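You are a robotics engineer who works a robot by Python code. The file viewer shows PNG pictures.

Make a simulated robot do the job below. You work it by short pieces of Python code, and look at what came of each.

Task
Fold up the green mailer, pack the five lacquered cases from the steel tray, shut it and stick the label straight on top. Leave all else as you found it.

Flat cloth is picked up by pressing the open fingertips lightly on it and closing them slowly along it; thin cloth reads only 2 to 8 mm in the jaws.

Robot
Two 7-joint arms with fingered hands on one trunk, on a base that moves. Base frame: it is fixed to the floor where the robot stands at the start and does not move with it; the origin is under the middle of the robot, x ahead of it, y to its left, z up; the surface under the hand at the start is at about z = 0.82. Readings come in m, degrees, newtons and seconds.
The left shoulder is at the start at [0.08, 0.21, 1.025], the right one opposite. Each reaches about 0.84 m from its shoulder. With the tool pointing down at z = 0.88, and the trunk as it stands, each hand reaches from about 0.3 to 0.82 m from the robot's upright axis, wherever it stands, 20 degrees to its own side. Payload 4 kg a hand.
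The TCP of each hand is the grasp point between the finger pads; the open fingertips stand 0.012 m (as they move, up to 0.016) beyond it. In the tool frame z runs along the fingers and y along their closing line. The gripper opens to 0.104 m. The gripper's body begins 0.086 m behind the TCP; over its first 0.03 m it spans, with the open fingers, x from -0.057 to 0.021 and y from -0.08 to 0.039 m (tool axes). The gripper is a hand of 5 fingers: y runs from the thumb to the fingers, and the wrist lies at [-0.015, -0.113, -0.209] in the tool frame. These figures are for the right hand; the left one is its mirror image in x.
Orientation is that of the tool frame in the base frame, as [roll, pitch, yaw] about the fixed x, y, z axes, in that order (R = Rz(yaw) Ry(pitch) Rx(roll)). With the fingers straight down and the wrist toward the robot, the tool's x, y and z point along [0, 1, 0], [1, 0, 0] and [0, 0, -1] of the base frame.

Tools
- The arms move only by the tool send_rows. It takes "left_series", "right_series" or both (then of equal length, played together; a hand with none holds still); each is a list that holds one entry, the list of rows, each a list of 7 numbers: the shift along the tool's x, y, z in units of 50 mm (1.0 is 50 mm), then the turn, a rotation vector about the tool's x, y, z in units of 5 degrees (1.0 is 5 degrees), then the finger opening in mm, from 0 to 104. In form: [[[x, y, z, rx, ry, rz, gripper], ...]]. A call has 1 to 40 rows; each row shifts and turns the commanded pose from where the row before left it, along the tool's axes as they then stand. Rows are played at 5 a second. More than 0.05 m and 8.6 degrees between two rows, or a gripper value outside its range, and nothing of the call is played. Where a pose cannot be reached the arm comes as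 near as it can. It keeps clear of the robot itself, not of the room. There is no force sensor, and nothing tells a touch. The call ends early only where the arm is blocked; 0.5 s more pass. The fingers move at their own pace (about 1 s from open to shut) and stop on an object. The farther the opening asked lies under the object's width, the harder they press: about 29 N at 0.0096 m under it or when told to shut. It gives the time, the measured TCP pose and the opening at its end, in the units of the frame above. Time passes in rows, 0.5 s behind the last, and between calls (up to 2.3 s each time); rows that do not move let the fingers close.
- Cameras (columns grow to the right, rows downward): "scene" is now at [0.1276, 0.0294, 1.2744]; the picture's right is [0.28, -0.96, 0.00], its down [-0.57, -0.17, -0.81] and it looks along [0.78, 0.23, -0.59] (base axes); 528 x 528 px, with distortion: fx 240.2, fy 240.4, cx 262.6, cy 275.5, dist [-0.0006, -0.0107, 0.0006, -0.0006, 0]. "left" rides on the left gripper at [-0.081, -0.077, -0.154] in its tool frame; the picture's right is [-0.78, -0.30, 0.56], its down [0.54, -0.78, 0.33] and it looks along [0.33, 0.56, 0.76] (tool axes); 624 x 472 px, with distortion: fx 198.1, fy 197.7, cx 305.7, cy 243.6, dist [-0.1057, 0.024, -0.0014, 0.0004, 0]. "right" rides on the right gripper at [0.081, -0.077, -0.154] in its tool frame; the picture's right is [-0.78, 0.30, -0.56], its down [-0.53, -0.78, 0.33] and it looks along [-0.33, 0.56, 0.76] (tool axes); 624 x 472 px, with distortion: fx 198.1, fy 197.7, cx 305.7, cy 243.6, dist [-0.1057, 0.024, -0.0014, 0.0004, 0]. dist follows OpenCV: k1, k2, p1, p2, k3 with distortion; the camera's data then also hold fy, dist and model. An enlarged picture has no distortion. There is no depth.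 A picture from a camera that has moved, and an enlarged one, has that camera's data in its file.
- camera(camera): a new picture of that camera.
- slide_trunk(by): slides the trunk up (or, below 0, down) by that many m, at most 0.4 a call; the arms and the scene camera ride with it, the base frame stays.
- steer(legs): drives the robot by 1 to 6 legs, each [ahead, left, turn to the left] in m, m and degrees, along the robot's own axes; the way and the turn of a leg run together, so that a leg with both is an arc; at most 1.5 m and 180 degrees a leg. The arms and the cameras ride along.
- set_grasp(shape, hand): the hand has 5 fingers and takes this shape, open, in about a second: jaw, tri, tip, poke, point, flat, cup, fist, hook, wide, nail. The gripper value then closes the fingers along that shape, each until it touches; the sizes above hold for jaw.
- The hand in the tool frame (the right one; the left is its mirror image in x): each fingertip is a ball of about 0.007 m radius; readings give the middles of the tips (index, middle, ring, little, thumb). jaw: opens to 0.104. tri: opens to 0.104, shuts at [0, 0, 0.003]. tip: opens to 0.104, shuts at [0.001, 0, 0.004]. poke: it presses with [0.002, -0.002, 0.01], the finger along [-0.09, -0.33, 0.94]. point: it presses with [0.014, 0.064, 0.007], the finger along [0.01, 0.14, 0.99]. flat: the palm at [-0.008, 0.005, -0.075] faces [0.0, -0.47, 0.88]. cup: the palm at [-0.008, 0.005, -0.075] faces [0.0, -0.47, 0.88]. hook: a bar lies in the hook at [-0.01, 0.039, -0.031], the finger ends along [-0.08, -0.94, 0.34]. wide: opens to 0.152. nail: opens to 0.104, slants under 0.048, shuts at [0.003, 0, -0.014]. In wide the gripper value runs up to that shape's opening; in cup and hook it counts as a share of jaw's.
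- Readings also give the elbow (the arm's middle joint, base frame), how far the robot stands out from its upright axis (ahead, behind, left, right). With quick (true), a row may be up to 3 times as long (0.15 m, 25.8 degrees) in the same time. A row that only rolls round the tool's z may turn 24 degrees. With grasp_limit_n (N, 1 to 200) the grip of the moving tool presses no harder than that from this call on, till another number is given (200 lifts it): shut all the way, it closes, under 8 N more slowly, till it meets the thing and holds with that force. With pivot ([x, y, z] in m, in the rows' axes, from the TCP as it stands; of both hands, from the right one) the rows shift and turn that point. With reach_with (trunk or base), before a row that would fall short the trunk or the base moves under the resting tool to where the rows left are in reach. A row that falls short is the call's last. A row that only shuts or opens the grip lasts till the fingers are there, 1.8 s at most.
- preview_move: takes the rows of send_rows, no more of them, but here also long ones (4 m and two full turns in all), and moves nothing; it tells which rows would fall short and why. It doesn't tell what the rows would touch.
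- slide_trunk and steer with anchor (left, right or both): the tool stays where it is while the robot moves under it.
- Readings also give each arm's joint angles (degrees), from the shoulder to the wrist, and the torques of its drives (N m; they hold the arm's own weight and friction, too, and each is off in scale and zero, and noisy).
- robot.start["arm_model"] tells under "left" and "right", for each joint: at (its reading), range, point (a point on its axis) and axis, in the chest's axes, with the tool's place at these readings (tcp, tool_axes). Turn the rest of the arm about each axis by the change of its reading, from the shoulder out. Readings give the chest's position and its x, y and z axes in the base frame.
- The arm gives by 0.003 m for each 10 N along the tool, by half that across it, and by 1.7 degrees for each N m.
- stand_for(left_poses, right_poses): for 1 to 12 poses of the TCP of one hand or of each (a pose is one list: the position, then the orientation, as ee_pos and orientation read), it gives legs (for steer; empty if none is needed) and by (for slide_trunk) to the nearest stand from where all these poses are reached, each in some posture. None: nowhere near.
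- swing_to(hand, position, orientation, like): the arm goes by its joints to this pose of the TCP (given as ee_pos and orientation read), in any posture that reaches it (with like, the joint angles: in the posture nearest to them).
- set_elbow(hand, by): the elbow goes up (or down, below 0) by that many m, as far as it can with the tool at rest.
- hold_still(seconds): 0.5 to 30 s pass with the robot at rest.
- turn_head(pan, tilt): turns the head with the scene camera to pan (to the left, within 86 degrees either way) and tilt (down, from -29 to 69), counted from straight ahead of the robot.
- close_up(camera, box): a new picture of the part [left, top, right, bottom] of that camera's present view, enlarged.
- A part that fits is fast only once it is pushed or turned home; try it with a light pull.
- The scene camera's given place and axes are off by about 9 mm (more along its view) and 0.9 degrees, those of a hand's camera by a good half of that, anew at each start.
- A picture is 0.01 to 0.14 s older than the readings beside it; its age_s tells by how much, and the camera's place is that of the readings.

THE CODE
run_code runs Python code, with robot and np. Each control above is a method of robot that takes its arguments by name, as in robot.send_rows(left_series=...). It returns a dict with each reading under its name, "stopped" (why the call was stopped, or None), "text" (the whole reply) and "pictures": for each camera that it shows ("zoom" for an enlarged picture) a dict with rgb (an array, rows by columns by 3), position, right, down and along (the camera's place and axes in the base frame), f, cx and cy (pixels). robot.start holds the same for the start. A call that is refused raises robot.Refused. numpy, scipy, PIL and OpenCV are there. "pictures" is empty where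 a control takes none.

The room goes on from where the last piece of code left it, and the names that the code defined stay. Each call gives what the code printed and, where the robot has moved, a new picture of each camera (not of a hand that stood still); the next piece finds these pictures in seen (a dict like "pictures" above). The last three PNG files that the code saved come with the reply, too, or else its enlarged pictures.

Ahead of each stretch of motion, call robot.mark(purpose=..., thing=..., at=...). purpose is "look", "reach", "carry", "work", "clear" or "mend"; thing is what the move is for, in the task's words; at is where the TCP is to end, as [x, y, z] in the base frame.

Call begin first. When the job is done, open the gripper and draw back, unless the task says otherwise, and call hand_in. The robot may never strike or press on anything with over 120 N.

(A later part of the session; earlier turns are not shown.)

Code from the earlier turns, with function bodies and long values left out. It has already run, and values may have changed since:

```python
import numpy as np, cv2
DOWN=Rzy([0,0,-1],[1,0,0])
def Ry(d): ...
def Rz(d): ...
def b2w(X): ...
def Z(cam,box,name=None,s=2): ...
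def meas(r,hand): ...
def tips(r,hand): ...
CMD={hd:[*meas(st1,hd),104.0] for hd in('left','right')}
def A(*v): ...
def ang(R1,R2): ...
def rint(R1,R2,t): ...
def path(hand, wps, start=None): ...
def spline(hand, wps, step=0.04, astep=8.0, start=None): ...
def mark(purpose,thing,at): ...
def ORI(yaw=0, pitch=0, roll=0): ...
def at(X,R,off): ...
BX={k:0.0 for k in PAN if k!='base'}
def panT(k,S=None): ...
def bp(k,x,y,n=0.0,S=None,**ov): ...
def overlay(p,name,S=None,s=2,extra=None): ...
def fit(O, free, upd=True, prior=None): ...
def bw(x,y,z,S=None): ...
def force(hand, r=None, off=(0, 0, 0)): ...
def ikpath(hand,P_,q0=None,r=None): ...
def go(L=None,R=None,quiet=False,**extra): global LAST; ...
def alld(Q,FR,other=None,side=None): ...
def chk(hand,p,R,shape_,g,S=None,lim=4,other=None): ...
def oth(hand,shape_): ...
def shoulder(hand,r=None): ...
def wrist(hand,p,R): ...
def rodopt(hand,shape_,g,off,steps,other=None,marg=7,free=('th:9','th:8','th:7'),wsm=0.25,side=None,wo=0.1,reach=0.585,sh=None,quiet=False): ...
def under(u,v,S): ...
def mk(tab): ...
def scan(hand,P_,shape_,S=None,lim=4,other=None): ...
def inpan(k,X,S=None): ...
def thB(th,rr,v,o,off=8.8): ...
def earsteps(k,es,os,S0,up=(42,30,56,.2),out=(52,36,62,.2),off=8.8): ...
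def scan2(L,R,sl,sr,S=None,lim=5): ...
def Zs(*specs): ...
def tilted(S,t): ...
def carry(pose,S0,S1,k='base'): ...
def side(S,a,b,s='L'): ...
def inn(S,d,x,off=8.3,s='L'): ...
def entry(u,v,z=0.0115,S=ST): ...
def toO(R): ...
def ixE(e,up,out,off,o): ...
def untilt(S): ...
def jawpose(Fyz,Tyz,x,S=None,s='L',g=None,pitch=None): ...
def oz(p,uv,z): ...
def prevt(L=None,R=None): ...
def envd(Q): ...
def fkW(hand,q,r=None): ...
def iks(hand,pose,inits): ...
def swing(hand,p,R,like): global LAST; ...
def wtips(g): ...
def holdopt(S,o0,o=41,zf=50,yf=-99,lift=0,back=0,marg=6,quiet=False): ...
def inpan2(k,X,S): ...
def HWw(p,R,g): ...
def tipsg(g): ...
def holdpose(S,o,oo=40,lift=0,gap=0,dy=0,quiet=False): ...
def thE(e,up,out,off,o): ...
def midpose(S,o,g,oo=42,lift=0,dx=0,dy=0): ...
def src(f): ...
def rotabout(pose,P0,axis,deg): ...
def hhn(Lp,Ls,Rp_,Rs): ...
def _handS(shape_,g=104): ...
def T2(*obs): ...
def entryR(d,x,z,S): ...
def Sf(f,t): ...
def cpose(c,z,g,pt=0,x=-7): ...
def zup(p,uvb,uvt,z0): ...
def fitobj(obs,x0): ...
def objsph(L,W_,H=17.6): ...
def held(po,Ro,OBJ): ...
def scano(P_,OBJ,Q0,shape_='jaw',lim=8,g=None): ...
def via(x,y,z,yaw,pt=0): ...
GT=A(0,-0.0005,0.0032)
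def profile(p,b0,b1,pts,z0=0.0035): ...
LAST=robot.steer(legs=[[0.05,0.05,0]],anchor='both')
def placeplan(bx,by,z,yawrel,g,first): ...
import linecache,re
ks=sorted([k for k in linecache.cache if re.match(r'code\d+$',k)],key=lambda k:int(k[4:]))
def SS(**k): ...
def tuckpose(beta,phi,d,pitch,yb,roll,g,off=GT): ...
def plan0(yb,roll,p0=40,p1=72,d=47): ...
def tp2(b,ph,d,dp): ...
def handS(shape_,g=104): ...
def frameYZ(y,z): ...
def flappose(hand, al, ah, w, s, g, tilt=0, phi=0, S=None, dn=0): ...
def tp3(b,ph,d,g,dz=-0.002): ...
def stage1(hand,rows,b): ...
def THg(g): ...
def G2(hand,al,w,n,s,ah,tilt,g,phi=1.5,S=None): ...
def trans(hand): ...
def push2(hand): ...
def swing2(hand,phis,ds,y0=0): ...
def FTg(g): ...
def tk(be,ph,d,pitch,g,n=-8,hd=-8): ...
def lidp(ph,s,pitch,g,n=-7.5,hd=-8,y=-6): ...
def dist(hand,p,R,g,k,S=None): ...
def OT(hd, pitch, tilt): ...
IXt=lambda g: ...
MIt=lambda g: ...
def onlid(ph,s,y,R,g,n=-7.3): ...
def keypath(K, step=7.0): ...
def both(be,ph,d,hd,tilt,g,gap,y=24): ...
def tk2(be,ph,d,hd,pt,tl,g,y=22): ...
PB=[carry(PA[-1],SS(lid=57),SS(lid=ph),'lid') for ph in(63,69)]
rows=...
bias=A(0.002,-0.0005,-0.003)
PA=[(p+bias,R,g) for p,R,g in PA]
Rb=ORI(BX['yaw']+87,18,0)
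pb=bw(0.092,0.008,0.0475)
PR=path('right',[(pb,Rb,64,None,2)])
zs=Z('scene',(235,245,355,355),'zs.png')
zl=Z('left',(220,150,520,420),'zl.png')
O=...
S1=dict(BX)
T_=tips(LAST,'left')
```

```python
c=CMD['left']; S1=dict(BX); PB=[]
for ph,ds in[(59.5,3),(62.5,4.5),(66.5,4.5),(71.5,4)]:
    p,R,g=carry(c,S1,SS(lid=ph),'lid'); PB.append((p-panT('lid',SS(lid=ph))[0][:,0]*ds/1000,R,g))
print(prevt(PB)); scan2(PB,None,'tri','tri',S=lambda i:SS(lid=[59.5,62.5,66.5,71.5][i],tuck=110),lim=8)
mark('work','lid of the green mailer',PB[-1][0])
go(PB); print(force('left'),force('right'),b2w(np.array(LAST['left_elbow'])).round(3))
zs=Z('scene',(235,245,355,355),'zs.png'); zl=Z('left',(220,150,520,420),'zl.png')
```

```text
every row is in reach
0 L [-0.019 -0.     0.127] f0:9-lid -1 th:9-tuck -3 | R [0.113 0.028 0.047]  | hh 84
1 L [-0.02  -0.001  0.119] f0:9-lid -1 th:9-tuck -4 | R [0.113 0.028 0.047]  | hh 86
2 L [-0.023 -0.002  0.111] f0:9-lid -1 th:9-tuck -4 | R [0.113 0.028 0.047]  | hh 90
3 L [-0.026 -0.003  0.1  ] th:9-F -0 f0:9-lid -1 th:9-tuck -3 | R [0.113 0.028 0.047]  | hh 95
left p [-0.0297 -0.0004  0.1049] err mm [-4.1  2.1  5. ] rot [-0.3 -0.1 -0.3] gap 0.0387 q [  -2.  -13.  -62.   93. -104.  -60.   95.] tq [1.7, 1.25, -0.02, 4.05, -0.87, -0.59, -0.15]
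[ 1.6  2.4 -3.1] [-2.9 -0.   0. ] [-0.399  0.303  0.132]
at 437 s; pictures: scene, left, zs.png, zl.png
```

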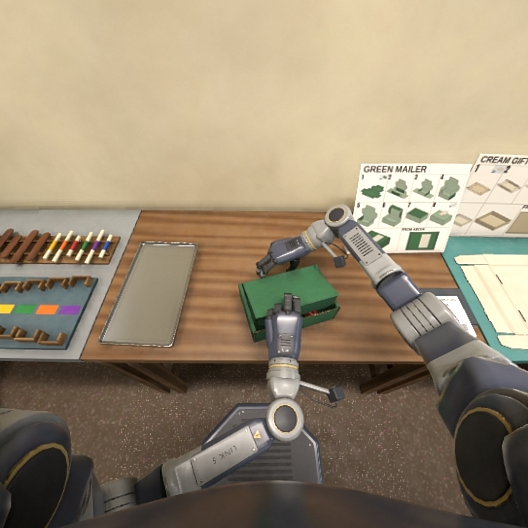

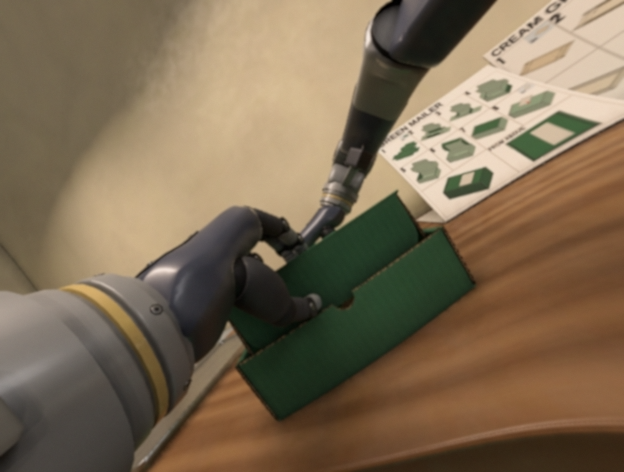

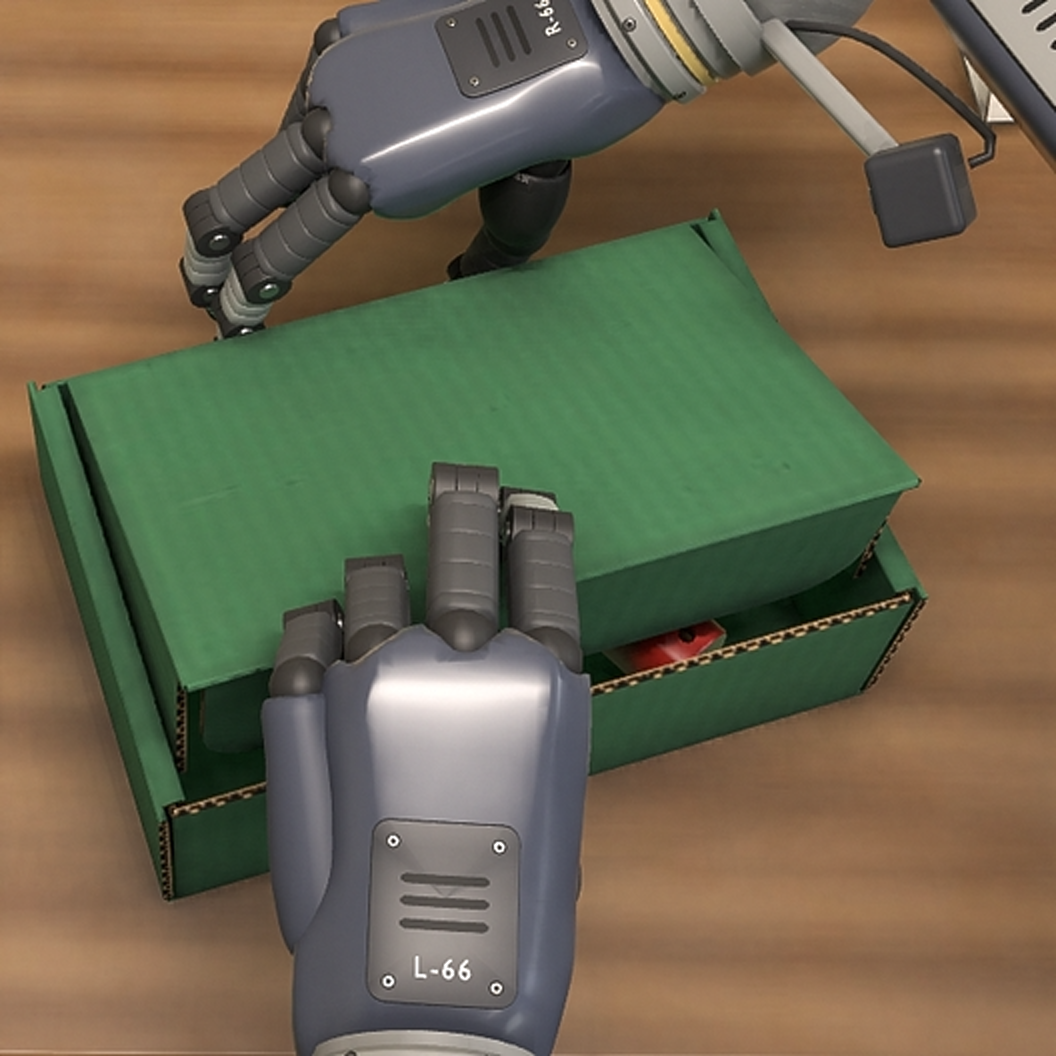

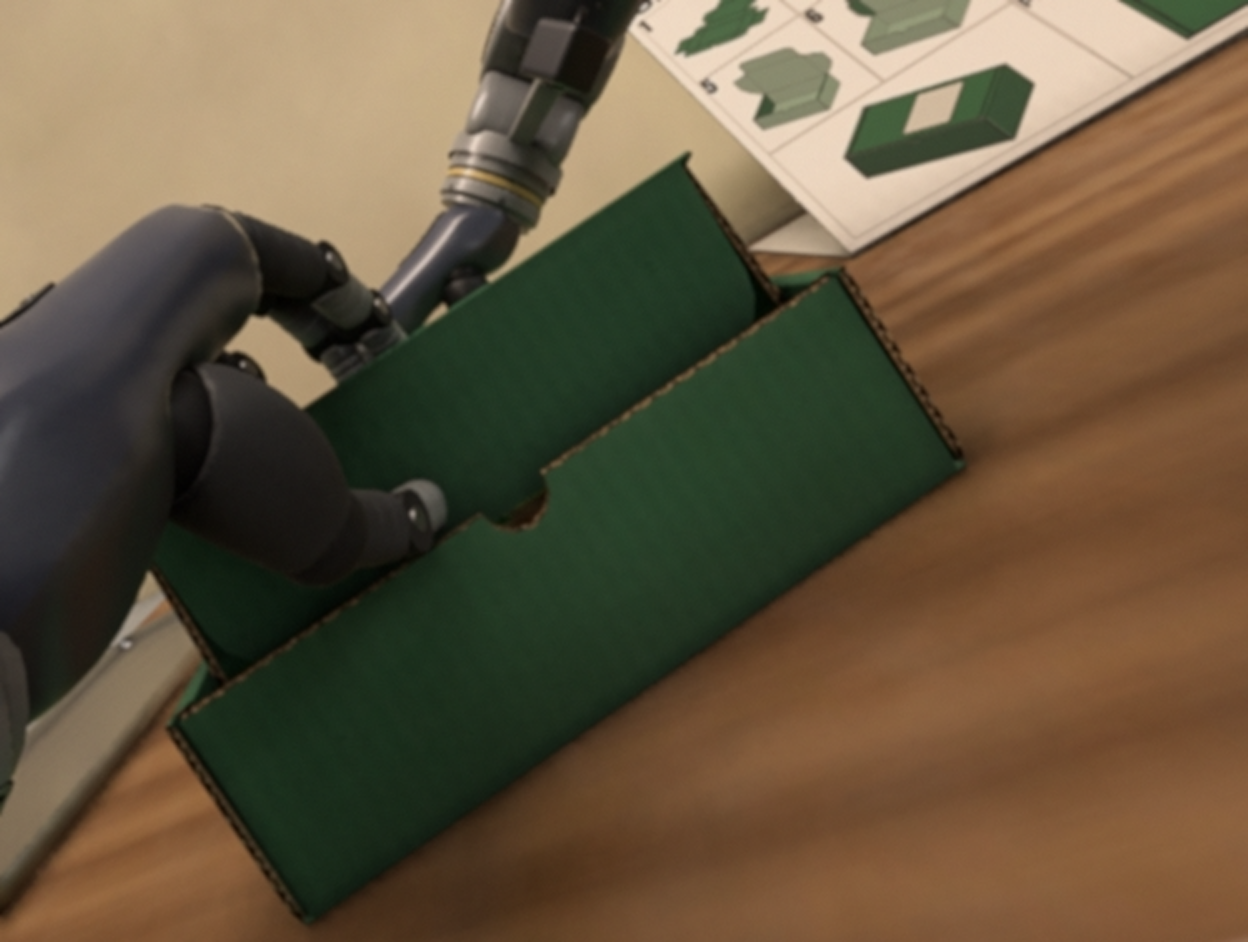

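```python
O=[(zs,(170,898),'base',(-74.7,117.7)),(zs,(861,692),'base',(-74.7,-117.7)),(zs,(172,812),'F',(-143,115)),(zs,(914,597),'F',(-143,-115)),(zs,(920,483),'lid',(289.5,-107.5)),(zs,(181,689),'lid',(289.5,107.5)),(zs,(640,641),'tuck',(353.5,-20),(353.5,0)),(zs,(800,594),'tuck',(353.5,-50),(353.5,0)),(zs,(716,209),'B',(144.5,-115)),(zs,(31,383),'B',(144.5,115)),
   (zl,(689,153),'lid',(289.5,-107.5)),(zl,(311,922),'base',(-74.7,117.7)),(zl,(964,464),'base',(-74.7,-117.7)),(zl,(180,724),'F',(-143,115)),(zl,(836,277),'F',(-143,-115))]
BX.update(tuck=109,lid=70,z=2,ry=0,F=90.5)
fit(O,['x','y','yaw','lid','tuck'],upd=True); print(inpan('base',bp('tuck',353.5,0,-1.25)))
pm,Rm=meas(LAST,'left'); print(inpan('lid',pm+Rm@FTg(38))-A(144.5,0,0),toO(Rz(-BX['yaw'])@CMD['left'][1]))
rows=[(71,126,-15,48,7,39),(72,125,-15,41,6,41),(75,124,-15,35,5,46),(79,123,-15,31,4,51),(83,123,-15,29,3,54),(87,123,-15,29,2,54),(90,123,-15,29,2,54)]
PD=[onlid(ph,s,12,OT(hd,pt,tl),g) for ph,s,hd,pt,tl,g in rows]
scan2(PD,None,'tri','tri',S=lambda i:SS(lid=rows[i][0],tuck=[104,100,99,96,94,92,91][i]),lim=8)
PD=[(p+A(0.002,-0.002,-0.0045),R,g) for p,R,g in PD]; print(prevt(PD),PD[0][0]-CMD['left'][0],ang(PD[0][1],CMD['left'][1]))
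```

```text
{'x': 31.9, 'y': -4.2, 'yaw': 16.2, 'lid': 68.6, 'tuck': 112.9} res mm [0.8 0.7 1.  1.  1.2 1.5 0.1 0.1 3.8 3.9 1.6 0.9 0.9 2.3 2.2]
[-60.2   0.   58.2]
[125.9  14.5  -6.6] (np.float64(-20.630763415233705), np.float64(53.423417989314785), np.float64(-0.7362970104911424))
0 L [-0.033 -0.004  0.103] th:9-F 2 f0:9-lid -0 th:9-tuck 3 | R [0.113 0.028 0.047]  | hh 100
1 L [-0.035 -0.005  0.102] th:9-F 6 f0:9-lid -0 th:9-tuck 7 | R [0.113 0.028 0.047]  | hh 101
2 L [-0.04  -0.005  0.097] f1:9-lid -0 | R [0.113 0.028 0.047]  | hh 101
3 L [-0.045 -0.006  0.089] f1:9-lid -1 | R [0.113 0.028 0.047]  | hh 101
4 L [-0.048 -0.006  0.081] f1:9-lid -1 | R [0.113 0.028 0.047]  | hh 103
5 L [-0.049 -0.007  0.072] f1:9-lid -1 | R [0.113 0.028 0.047]  | hh 105
6 L [-0.05  -0.007  0.066] f1:9-lid -1 | R [0.113 0.028 0.047]  | hh 108
every row is in reach [-0.0051 -0.0039 -0.0016] 6.529796101693461
at 437 s; pictures: scene
```

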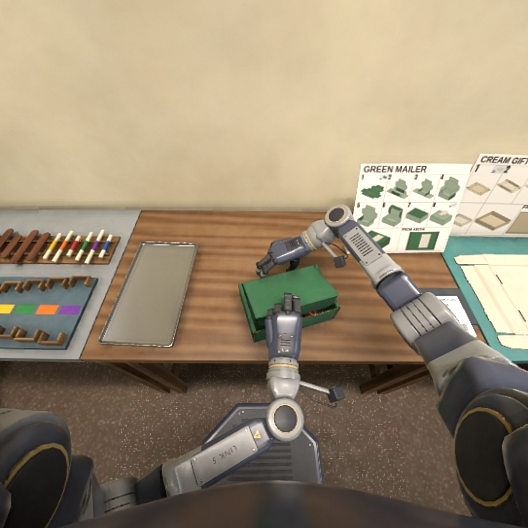

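```python
rows=[(70.5,126,-20,48,-1,39),(72,125,-19,41,-1,41),(75,124,-18,35,-2,46),(79,123,-17,31,-2,51),(83,123,-16,29,-2,54),(87,123,-15,29,-2,54),(90,123,-15,29,-2,54)]
PD=[onlid(ph,s,13,OT(hd,pt,tl),g) for ph,s,hd,pt,tl,g in rows]
PD=[(p+A(0.003,-0.0015,-0.0045),R,g) for p,R,g in PD]; print(prevt(PD))
mark('work','lid of the green mailer',PD[-1][0])
go(PD); print(force('left'),force('right'),b2w(np.array(LAST['left_elbow'])).round(3),tips(LAST,'left')[[0,1]].round(4))
zs=Z('scene',(235,245,355,355),'zs.png'); zl=Z('left',(220,150,520,420),'zl.png')
```

```text
every row is in reach
left p [-0.0479 -0.0048  0.0655] err mm [-0.9  2.8  3.9] rot [-0.2 -0.4 -0.4] gap 0.0556 q [ 34. -16. -96.  96. -77. -69.  70.] tq [-0.04, -3.48, -1.88, 3.3, -0.4, 0.26, -0.05]
[-1.8 -0.1 -3.4] [-0.6  0.   0.4] [-0.403  0.257  0.134] [[-0.0153 -0.0124  0.0791]
 [-0.0153  0.0055  0.0797]]
at 439 s; pictures: scene, left, zs.png, zl.png
```

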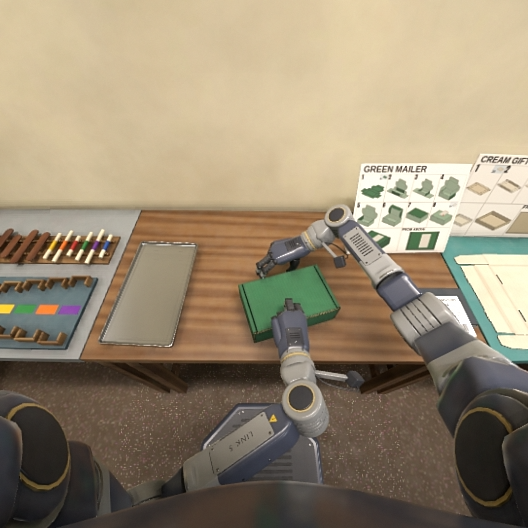

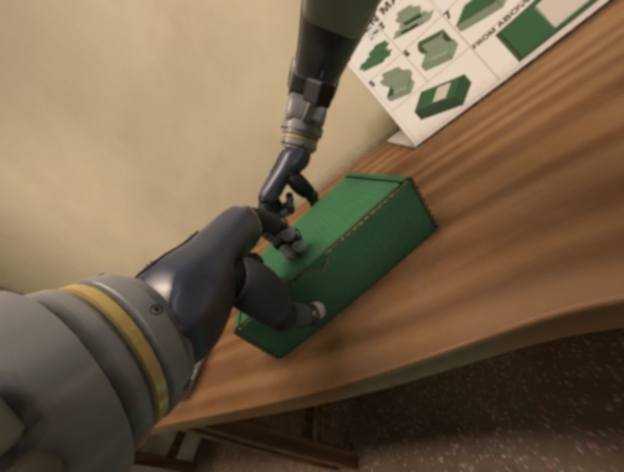

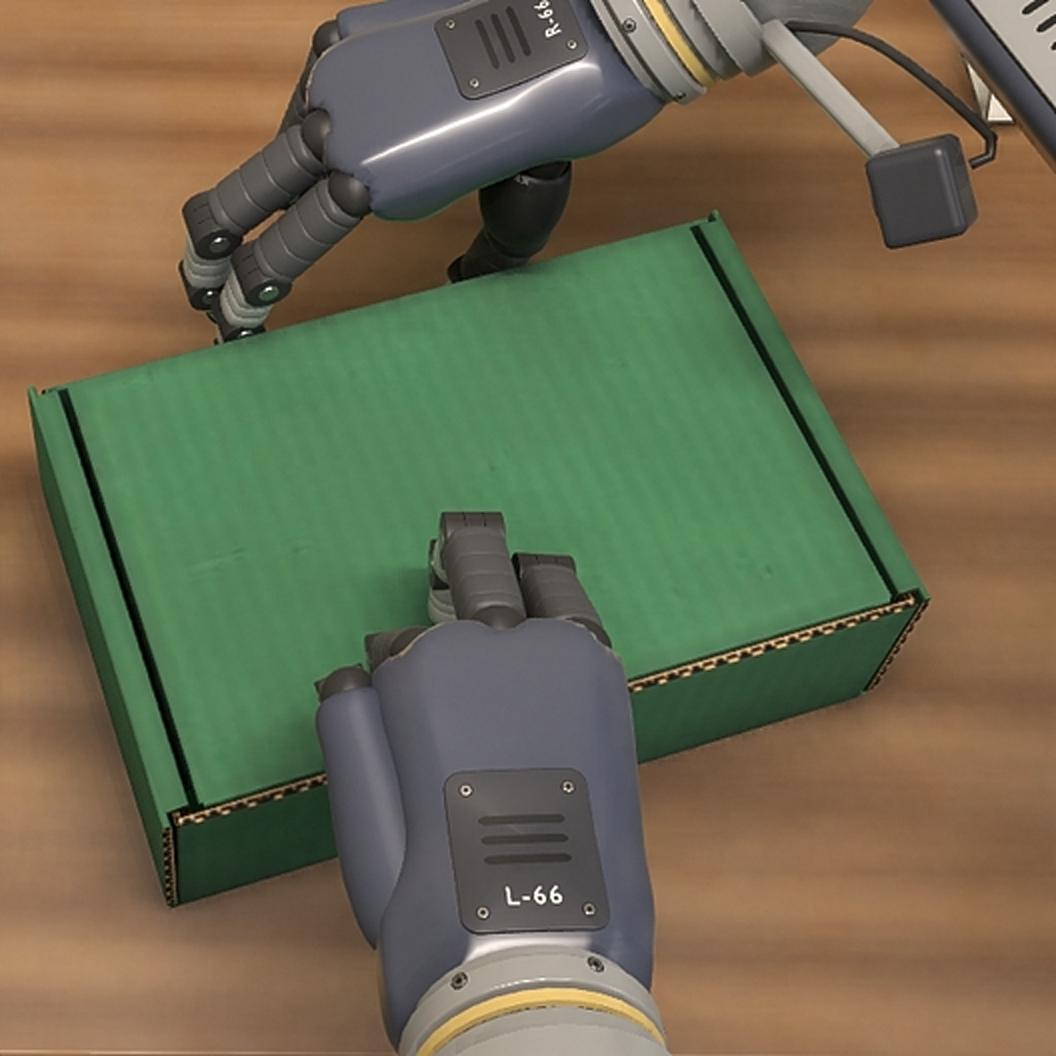

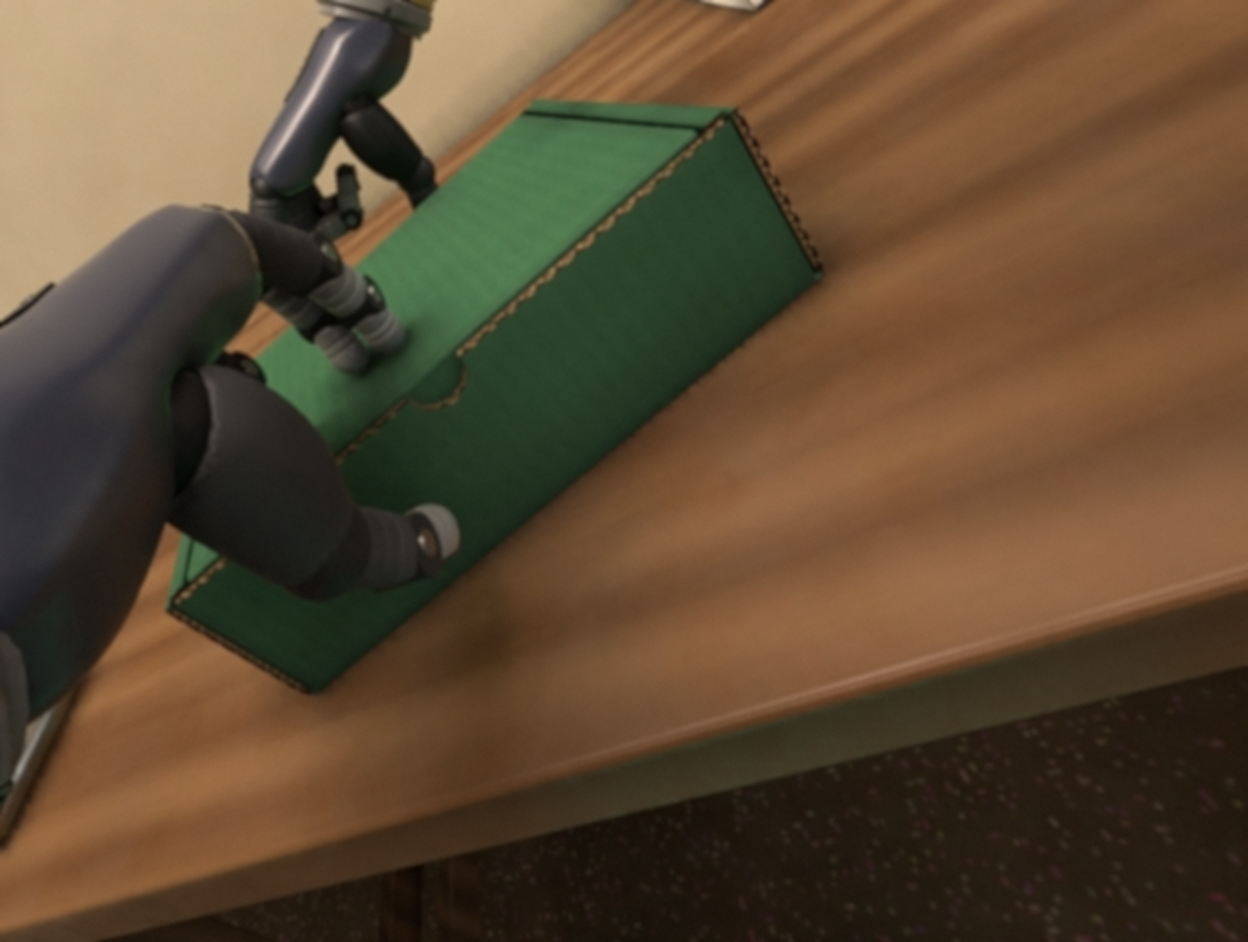

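```python
s1=Z('scene',(395,195,475,260),'a.png'); s2=Z('left',(490,0,624,100),'b.png'); s3=Z('scene',(405,275,490,350),'c.png')
```

```text
at 439 s; pictures: a.png, b.png, c.png
```

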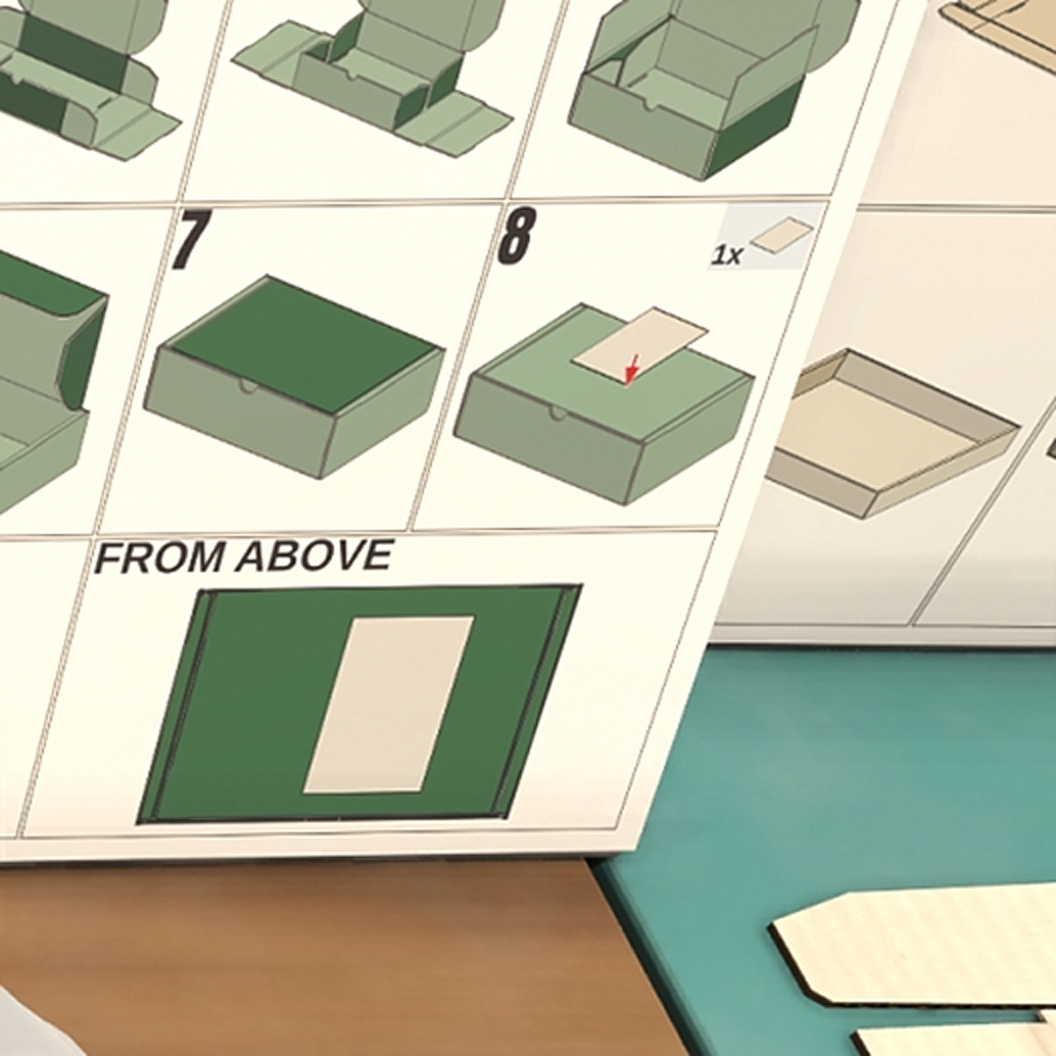

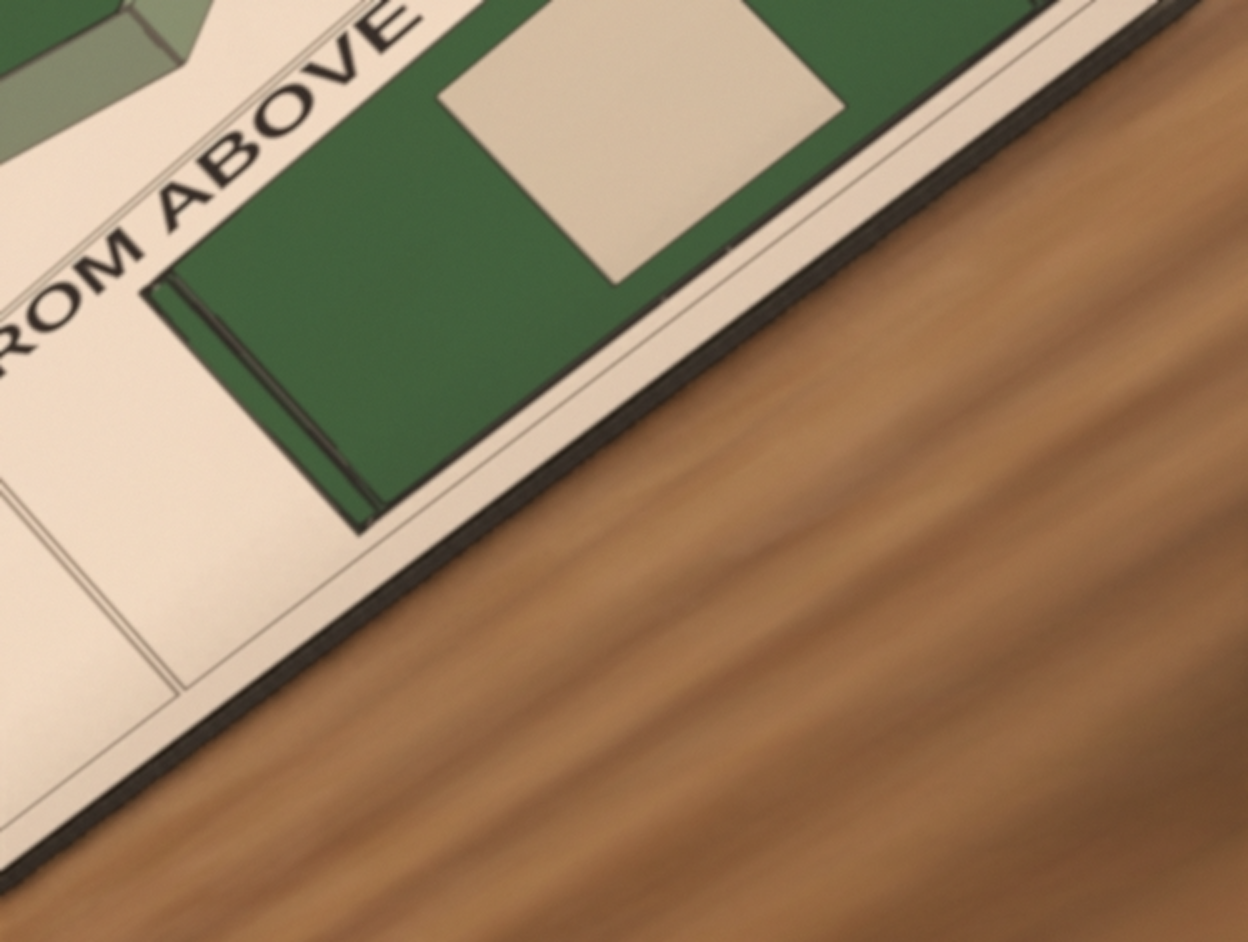

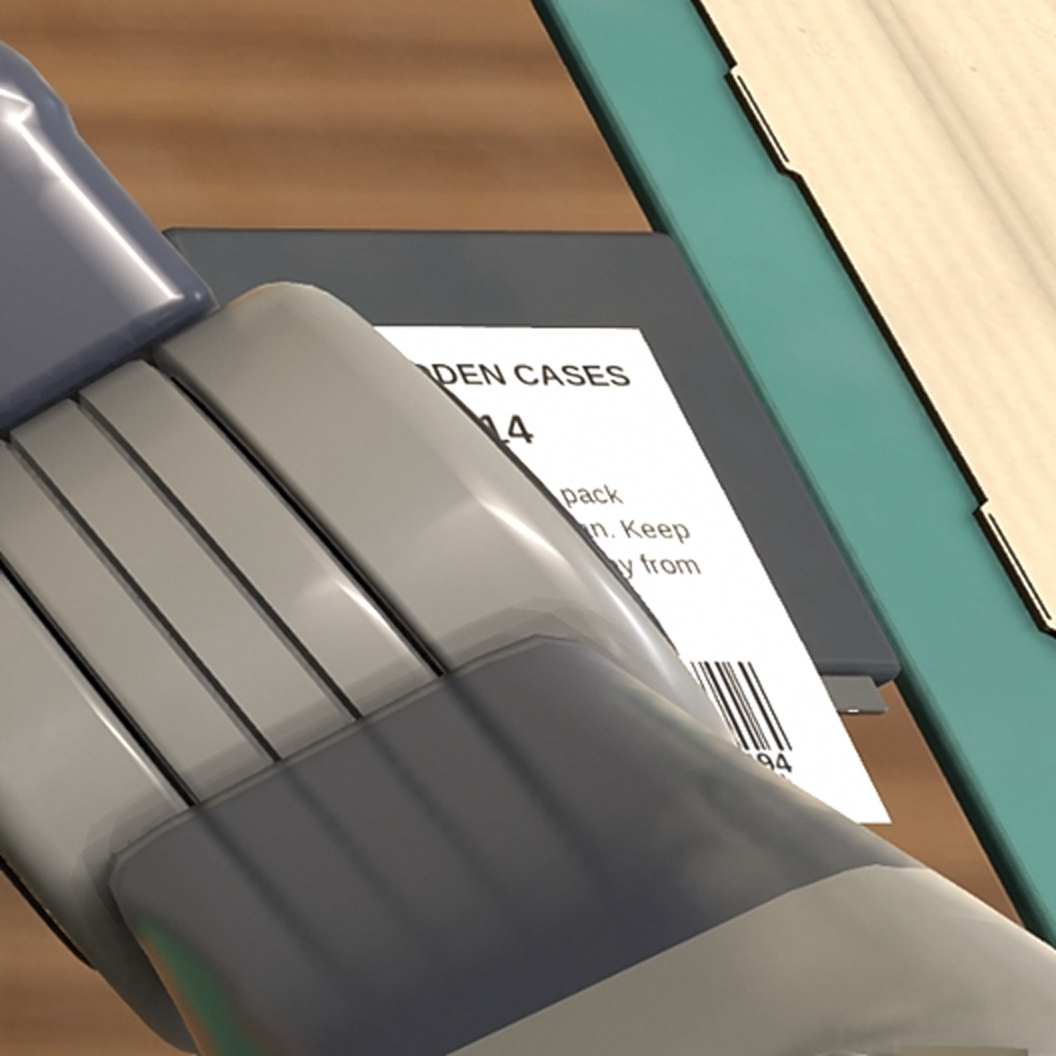

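```python
H=cv2.getPerspectiveTransform(np.float32([(200,591),(581,585),(506,818),(138,824)]),np.float32([(76,119),(76,-119),(-76,-119),(-76,119)]))
print(cv2.perspectiveTransform(np.float32([[(353,617),(474,616),(421,791),(304,793)]]),H).round(1))
for z in(0.066,0.070,0.074): print(z,oz(s3,(640,328),z),oz(s3,(890,823),z),oz(s3,(886,712),z),oz(s3,(897,662),z),oz(s3,(668,236),z),oz(s3,(168,231),z))
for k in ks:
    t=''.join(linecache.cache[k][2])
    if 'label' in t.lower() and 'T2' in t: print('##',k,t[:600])
```

```text
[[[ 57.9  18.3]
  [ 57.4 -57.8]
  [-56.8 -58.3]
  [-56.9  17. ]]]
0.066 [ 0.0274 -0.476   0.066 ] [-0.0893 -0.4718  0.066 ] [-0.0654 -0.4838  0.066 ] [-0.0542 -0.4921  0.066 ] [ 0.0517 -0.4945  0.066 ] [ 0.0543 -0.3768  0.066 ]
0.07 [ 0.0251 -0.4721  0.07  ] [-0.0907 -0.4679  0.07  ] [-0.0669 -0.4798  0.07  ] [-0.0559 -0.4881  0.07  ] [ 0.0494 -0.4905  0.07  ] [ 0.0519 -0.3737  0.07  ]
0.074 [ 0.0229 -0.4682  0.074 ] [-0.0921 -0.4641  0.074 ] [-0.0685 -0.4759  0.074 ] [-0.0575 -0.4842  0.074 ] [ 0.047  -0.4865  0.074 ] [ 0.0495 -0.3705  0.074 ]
at 439 s; pictures: none, as the robot has not moved
```

```python
O=[(zs,(175,906),'base',(-74.7,117.7)),(zs,(865,693),'base',(-74.7,-117.7)),(zs,(177,820),'F',(-143,115)),(zs,(917,599),'F',(-143,-115)),(zs,(897,594),'lid',(289.5,-107.5,-1.25)),(zs,(198,803),'lid',(289.5,107.5,-1.25)),
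   (zl,(314,693),'base',(-74.7,117.7)),(zl,(821,274),'base',(-74.7,-117.7)),(zl,(176,606),'F',(-143,115)),(zl,(728,116),'F',(-143,-115)),(zl,(699,129),'lid',(289.5,-107.5,-1.25))]
BX.update(lid=90,tuck=91); fit(O,['x','y','yaw','lid'],upd=True)
LAB0=A(-0.0907,-0.430,0.070)   # middle of the label's near edge
def pickplan(hd,th):
    Rg=Ry(-th)@DOWN; Rg=Rg@Ry(hd)   # turned about the closing line
    pg=at(LAB0+A(0.012,0,0),Rg,GT); cR=CMD['right']
    pre=pg-0.045*A(1,0,0)+A(0,0,0.004)
    PR=spline('right',[(cR[0]+A(0.006,-0.004,0.06),rint(cR[1],Rg,0.04),60),(A(0.07,-0.1,0.155),rint(cR[1],Rg,0.3),52),(A(-0.06,-0.27,0.155),rint(cR[1],Rg,0.68),42),(A(-0.13,-0.39,0.11),rint(cR[1],Rg,0.95),32),(pre,Rg,30)],step=0.04,astep=8)
    return PR,pg,Rg
for hd,th in[(0,80),(0,72),(25,80),(-25,80)]:
    PR,pg,Rg=pickplan(hd,th); ext=path('right',[(pg,Rg,30)],start=PR[-1])
    Rp=Rz(BX['yaw'])@Ry(th-75)@Rg; pp=at(bw(-0.046,-0.02,0.1),Rp,GT)
    ext2=spline('right',[(pg+A(-0.01,0,0.04),Rg,0),(pp+A(0,0,0.03),Rp,0),(pp,Rp,0)],start=ext[-1])
    print(hd,th,Rg[:,2].round(2),len(PR),prevt(None,PR+ext),'||',prevt(None,PR+ext+ext2),wrist('right',pg,Rg).round(2),ikpath('right',PR+ext)[-1],ikpath('right',PR+ext+ext2)[-1],chk('right',pp,Rp,'tri',0,lim=8))
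```

```text
{'x': 30.4, 'y': -4.1, 'yaw': 16.8, 'lid': 89.6} res mm [1.  0.3 0.8 1.  2.7 1.2 2.5 2.3 3.  2.1 0.9]
0 80 [ 0.98  0.   -0.17] 16 every row is in reach || every row is in reach [-0.31 -0.44 -0.  ] (array([  64.,   12.,   31.,   50.,  106., -104., -116.]), np.float64(0.0), np.float64(0.0)) (array([  63.,  -40.,  -20.,   91.,  114.,  -77., -137.]), np.float64(0.0), np.float64(0.0)) 
0 72 [ 0.95  0.   -0.31] 16 every row is in reach || every row is in reach [-0.32 -0.44  0.03] (array([  61.,    9.,   34.,   60.,  101., -100., -111.]), np.float64(0.0), np.float64(0.0)) (array([  63.,  -40.,  -20.,   91.,  114.,  -77., -137.]), np.float64(0.0), np.float64(0.0)) 
25 80 [ 0.89  0.42 -0.16] 16 right hand would fall short: row 13, 14 (row 13: joint 1, 6 at its end (1 is at the shoulder); short by 0.03 m and 5.0 degrees; another posture of the arm reaches the last pose; with reach_with the robot looks for a place from which the rows are in reach) || right hand would fall short: row 13, 14 (row 13: joint 1, 6 at its end (1 is at the shoulder); short by 0.03 m and 5.0 degrees; another posture of the arm reaches the last pose; with reach_with the robot looks for a place from which the rows are in reach) [-0.28 -0.53 -0.01] (array([  91.,   36.,  -37.,   17.,  133., -115., -119.]), np.float64(0.0), np.float64(0.0)) (array([  45.,  -21.,  -13.,   85.,  115.,  -83., -115.]), np.float64(0.0), np.float64(0.0)) 
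-25 80 [ 0.89 -0.42 -0.16] 19 every row is in reach || right hand would fall short: row 32, 33, 34 (row 32: the arm would meet the robot's body; short by 0.028 m and 1.0 degrees; another posture of the arm reaches the last pose; with reach_with the robot looks for a place from which the rows are in reach) [-0.29 -0.35 -0.01] (array([  62.,   -6.,   16.,   66.,  133.,  -80., -138.]), np.float64(0.0), np.float64(0.0)) (array([  78.,  -55.,  -22.,   87.,  117.,  -81., -165.]), np.float64(0.0), np.float64(0.0))
at 439 s; pictures: scene
```

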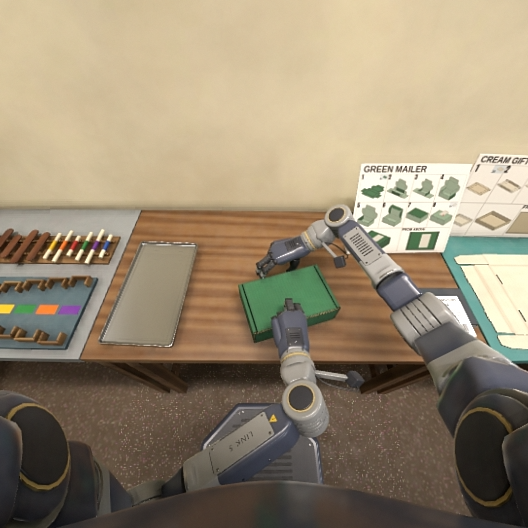

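```python
c=CMD['left']
PH=[(c[0]+A(0,0,-0.003),c[1],54),(c[0]+A(0,0,-0.006),c[1],54),(c[0]+A(0,0,-0.006),c[1],54)]
PR,pg,Rg=pickplan(0,79)
Rh=ORI(BX['yaw']-90,4,0); ph=bw(0.035,0.06,0.125)
PL=spline('left',[(c[0]+A(-0.002,0,0.012),c[1],54),(c[0]+A(0,0.012,0.045),rint(c[1],Rh,0.2),40),(ph+A(-0.02,-0.01,0.004),rint(c[1],Rh,0.75),14),(ph,Rh,4)],step=0.02,astep=7,start=PH[-1])
print(len(PL),len(PR)); PL=[PL[0]]+PL; scan2(PL,PR,'tri','tri',lim=6); print(prevt(PH+PL,[tuple(CMD['right'])]*3+PR))
mark('work','lid of the green mailer',PH[-1][0])
go(PH); print(force('left'),tips(LAST,'left')[[0,1]].round(4))
```

```text
13 16
0 L [-0.049 -0.008  0.074]  | R [0.117 0.026 0.092] th:9-B 6 th:9-lid 6 | hh 120
every row is in reach
left p [-0.0487 -0.0061  0.0618] err mm [-1.7  1.5  6.2] rot [-0.2 -0.7 -0.2] gap 0.055 q [ 34. -16. -96.  95. -78. -69.  71.] tq [0.14, -4.2, -1.74, 1.19, 0.35, -0.2, -0.11]
[-2.8  0.4 -8. ] [[-0.0165 -0.0142  0.0752]
 [-0.0162  0.0043  0.0762]]
at 440 s; pictures: scene, left
```

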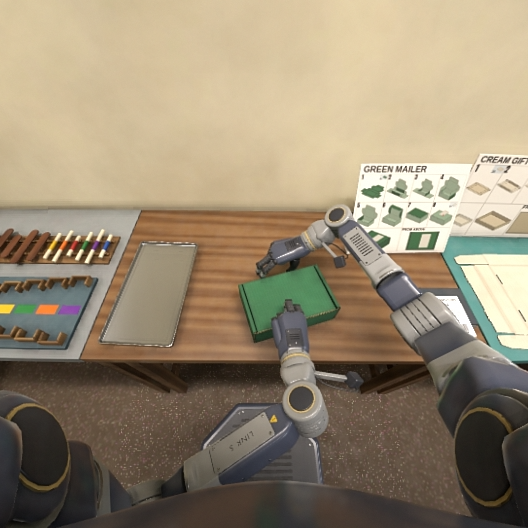

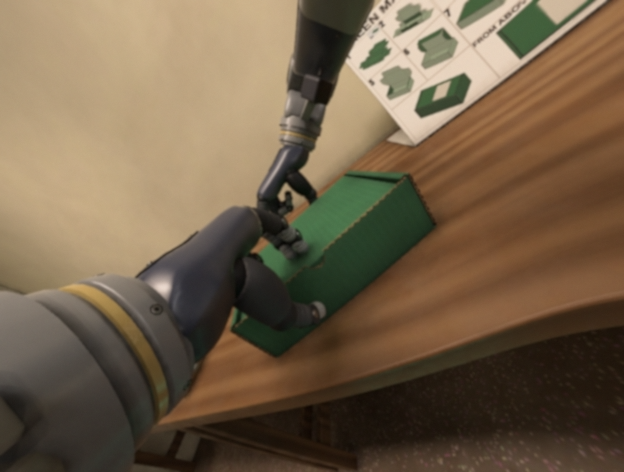

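```python
mark('reach','label',pg)
go(PL,PR); print(b2w(np.array(LAST['right_elbow'])).round(3),b2w(np.array(LAST['left_elbow'])).round(3))
zs=Z('scene',(235,245,355,355),'zs.png'); s3=Z('scene',(400,275,490,365),'c.png'); zr=Z('right',(180,130,440,370),'zr.png')
```

```text
left p [0.045  0.0657 0.129 ] err mm [-1.6  2.2  4. ] rot [-0.2 -0.1 -0.2] gap 0.005 q [ 20.  35. -48.  97.  52. -84. -32.] tq [0.13, 8.58, 1.58, 3.48, 0.3, 0.73, -0.01]
right p [-0.128  -0.4305  0.0747] err mm [-1.3 -0.5 -0.4] rot [ 0.1 -0.  -0. ] gap 0.0306 q [  90.   11.    7.   51.  109. -107. -113.] tq [1.35, 8.64, 2.05, 6.11, 1.04, -0.48, -0.03]
[-0.321 -0.173  0.128] [-0.175  0.352  0.173]
at 444 s; pictures: scene, right, left, zs.png, c.png, zr.png
```

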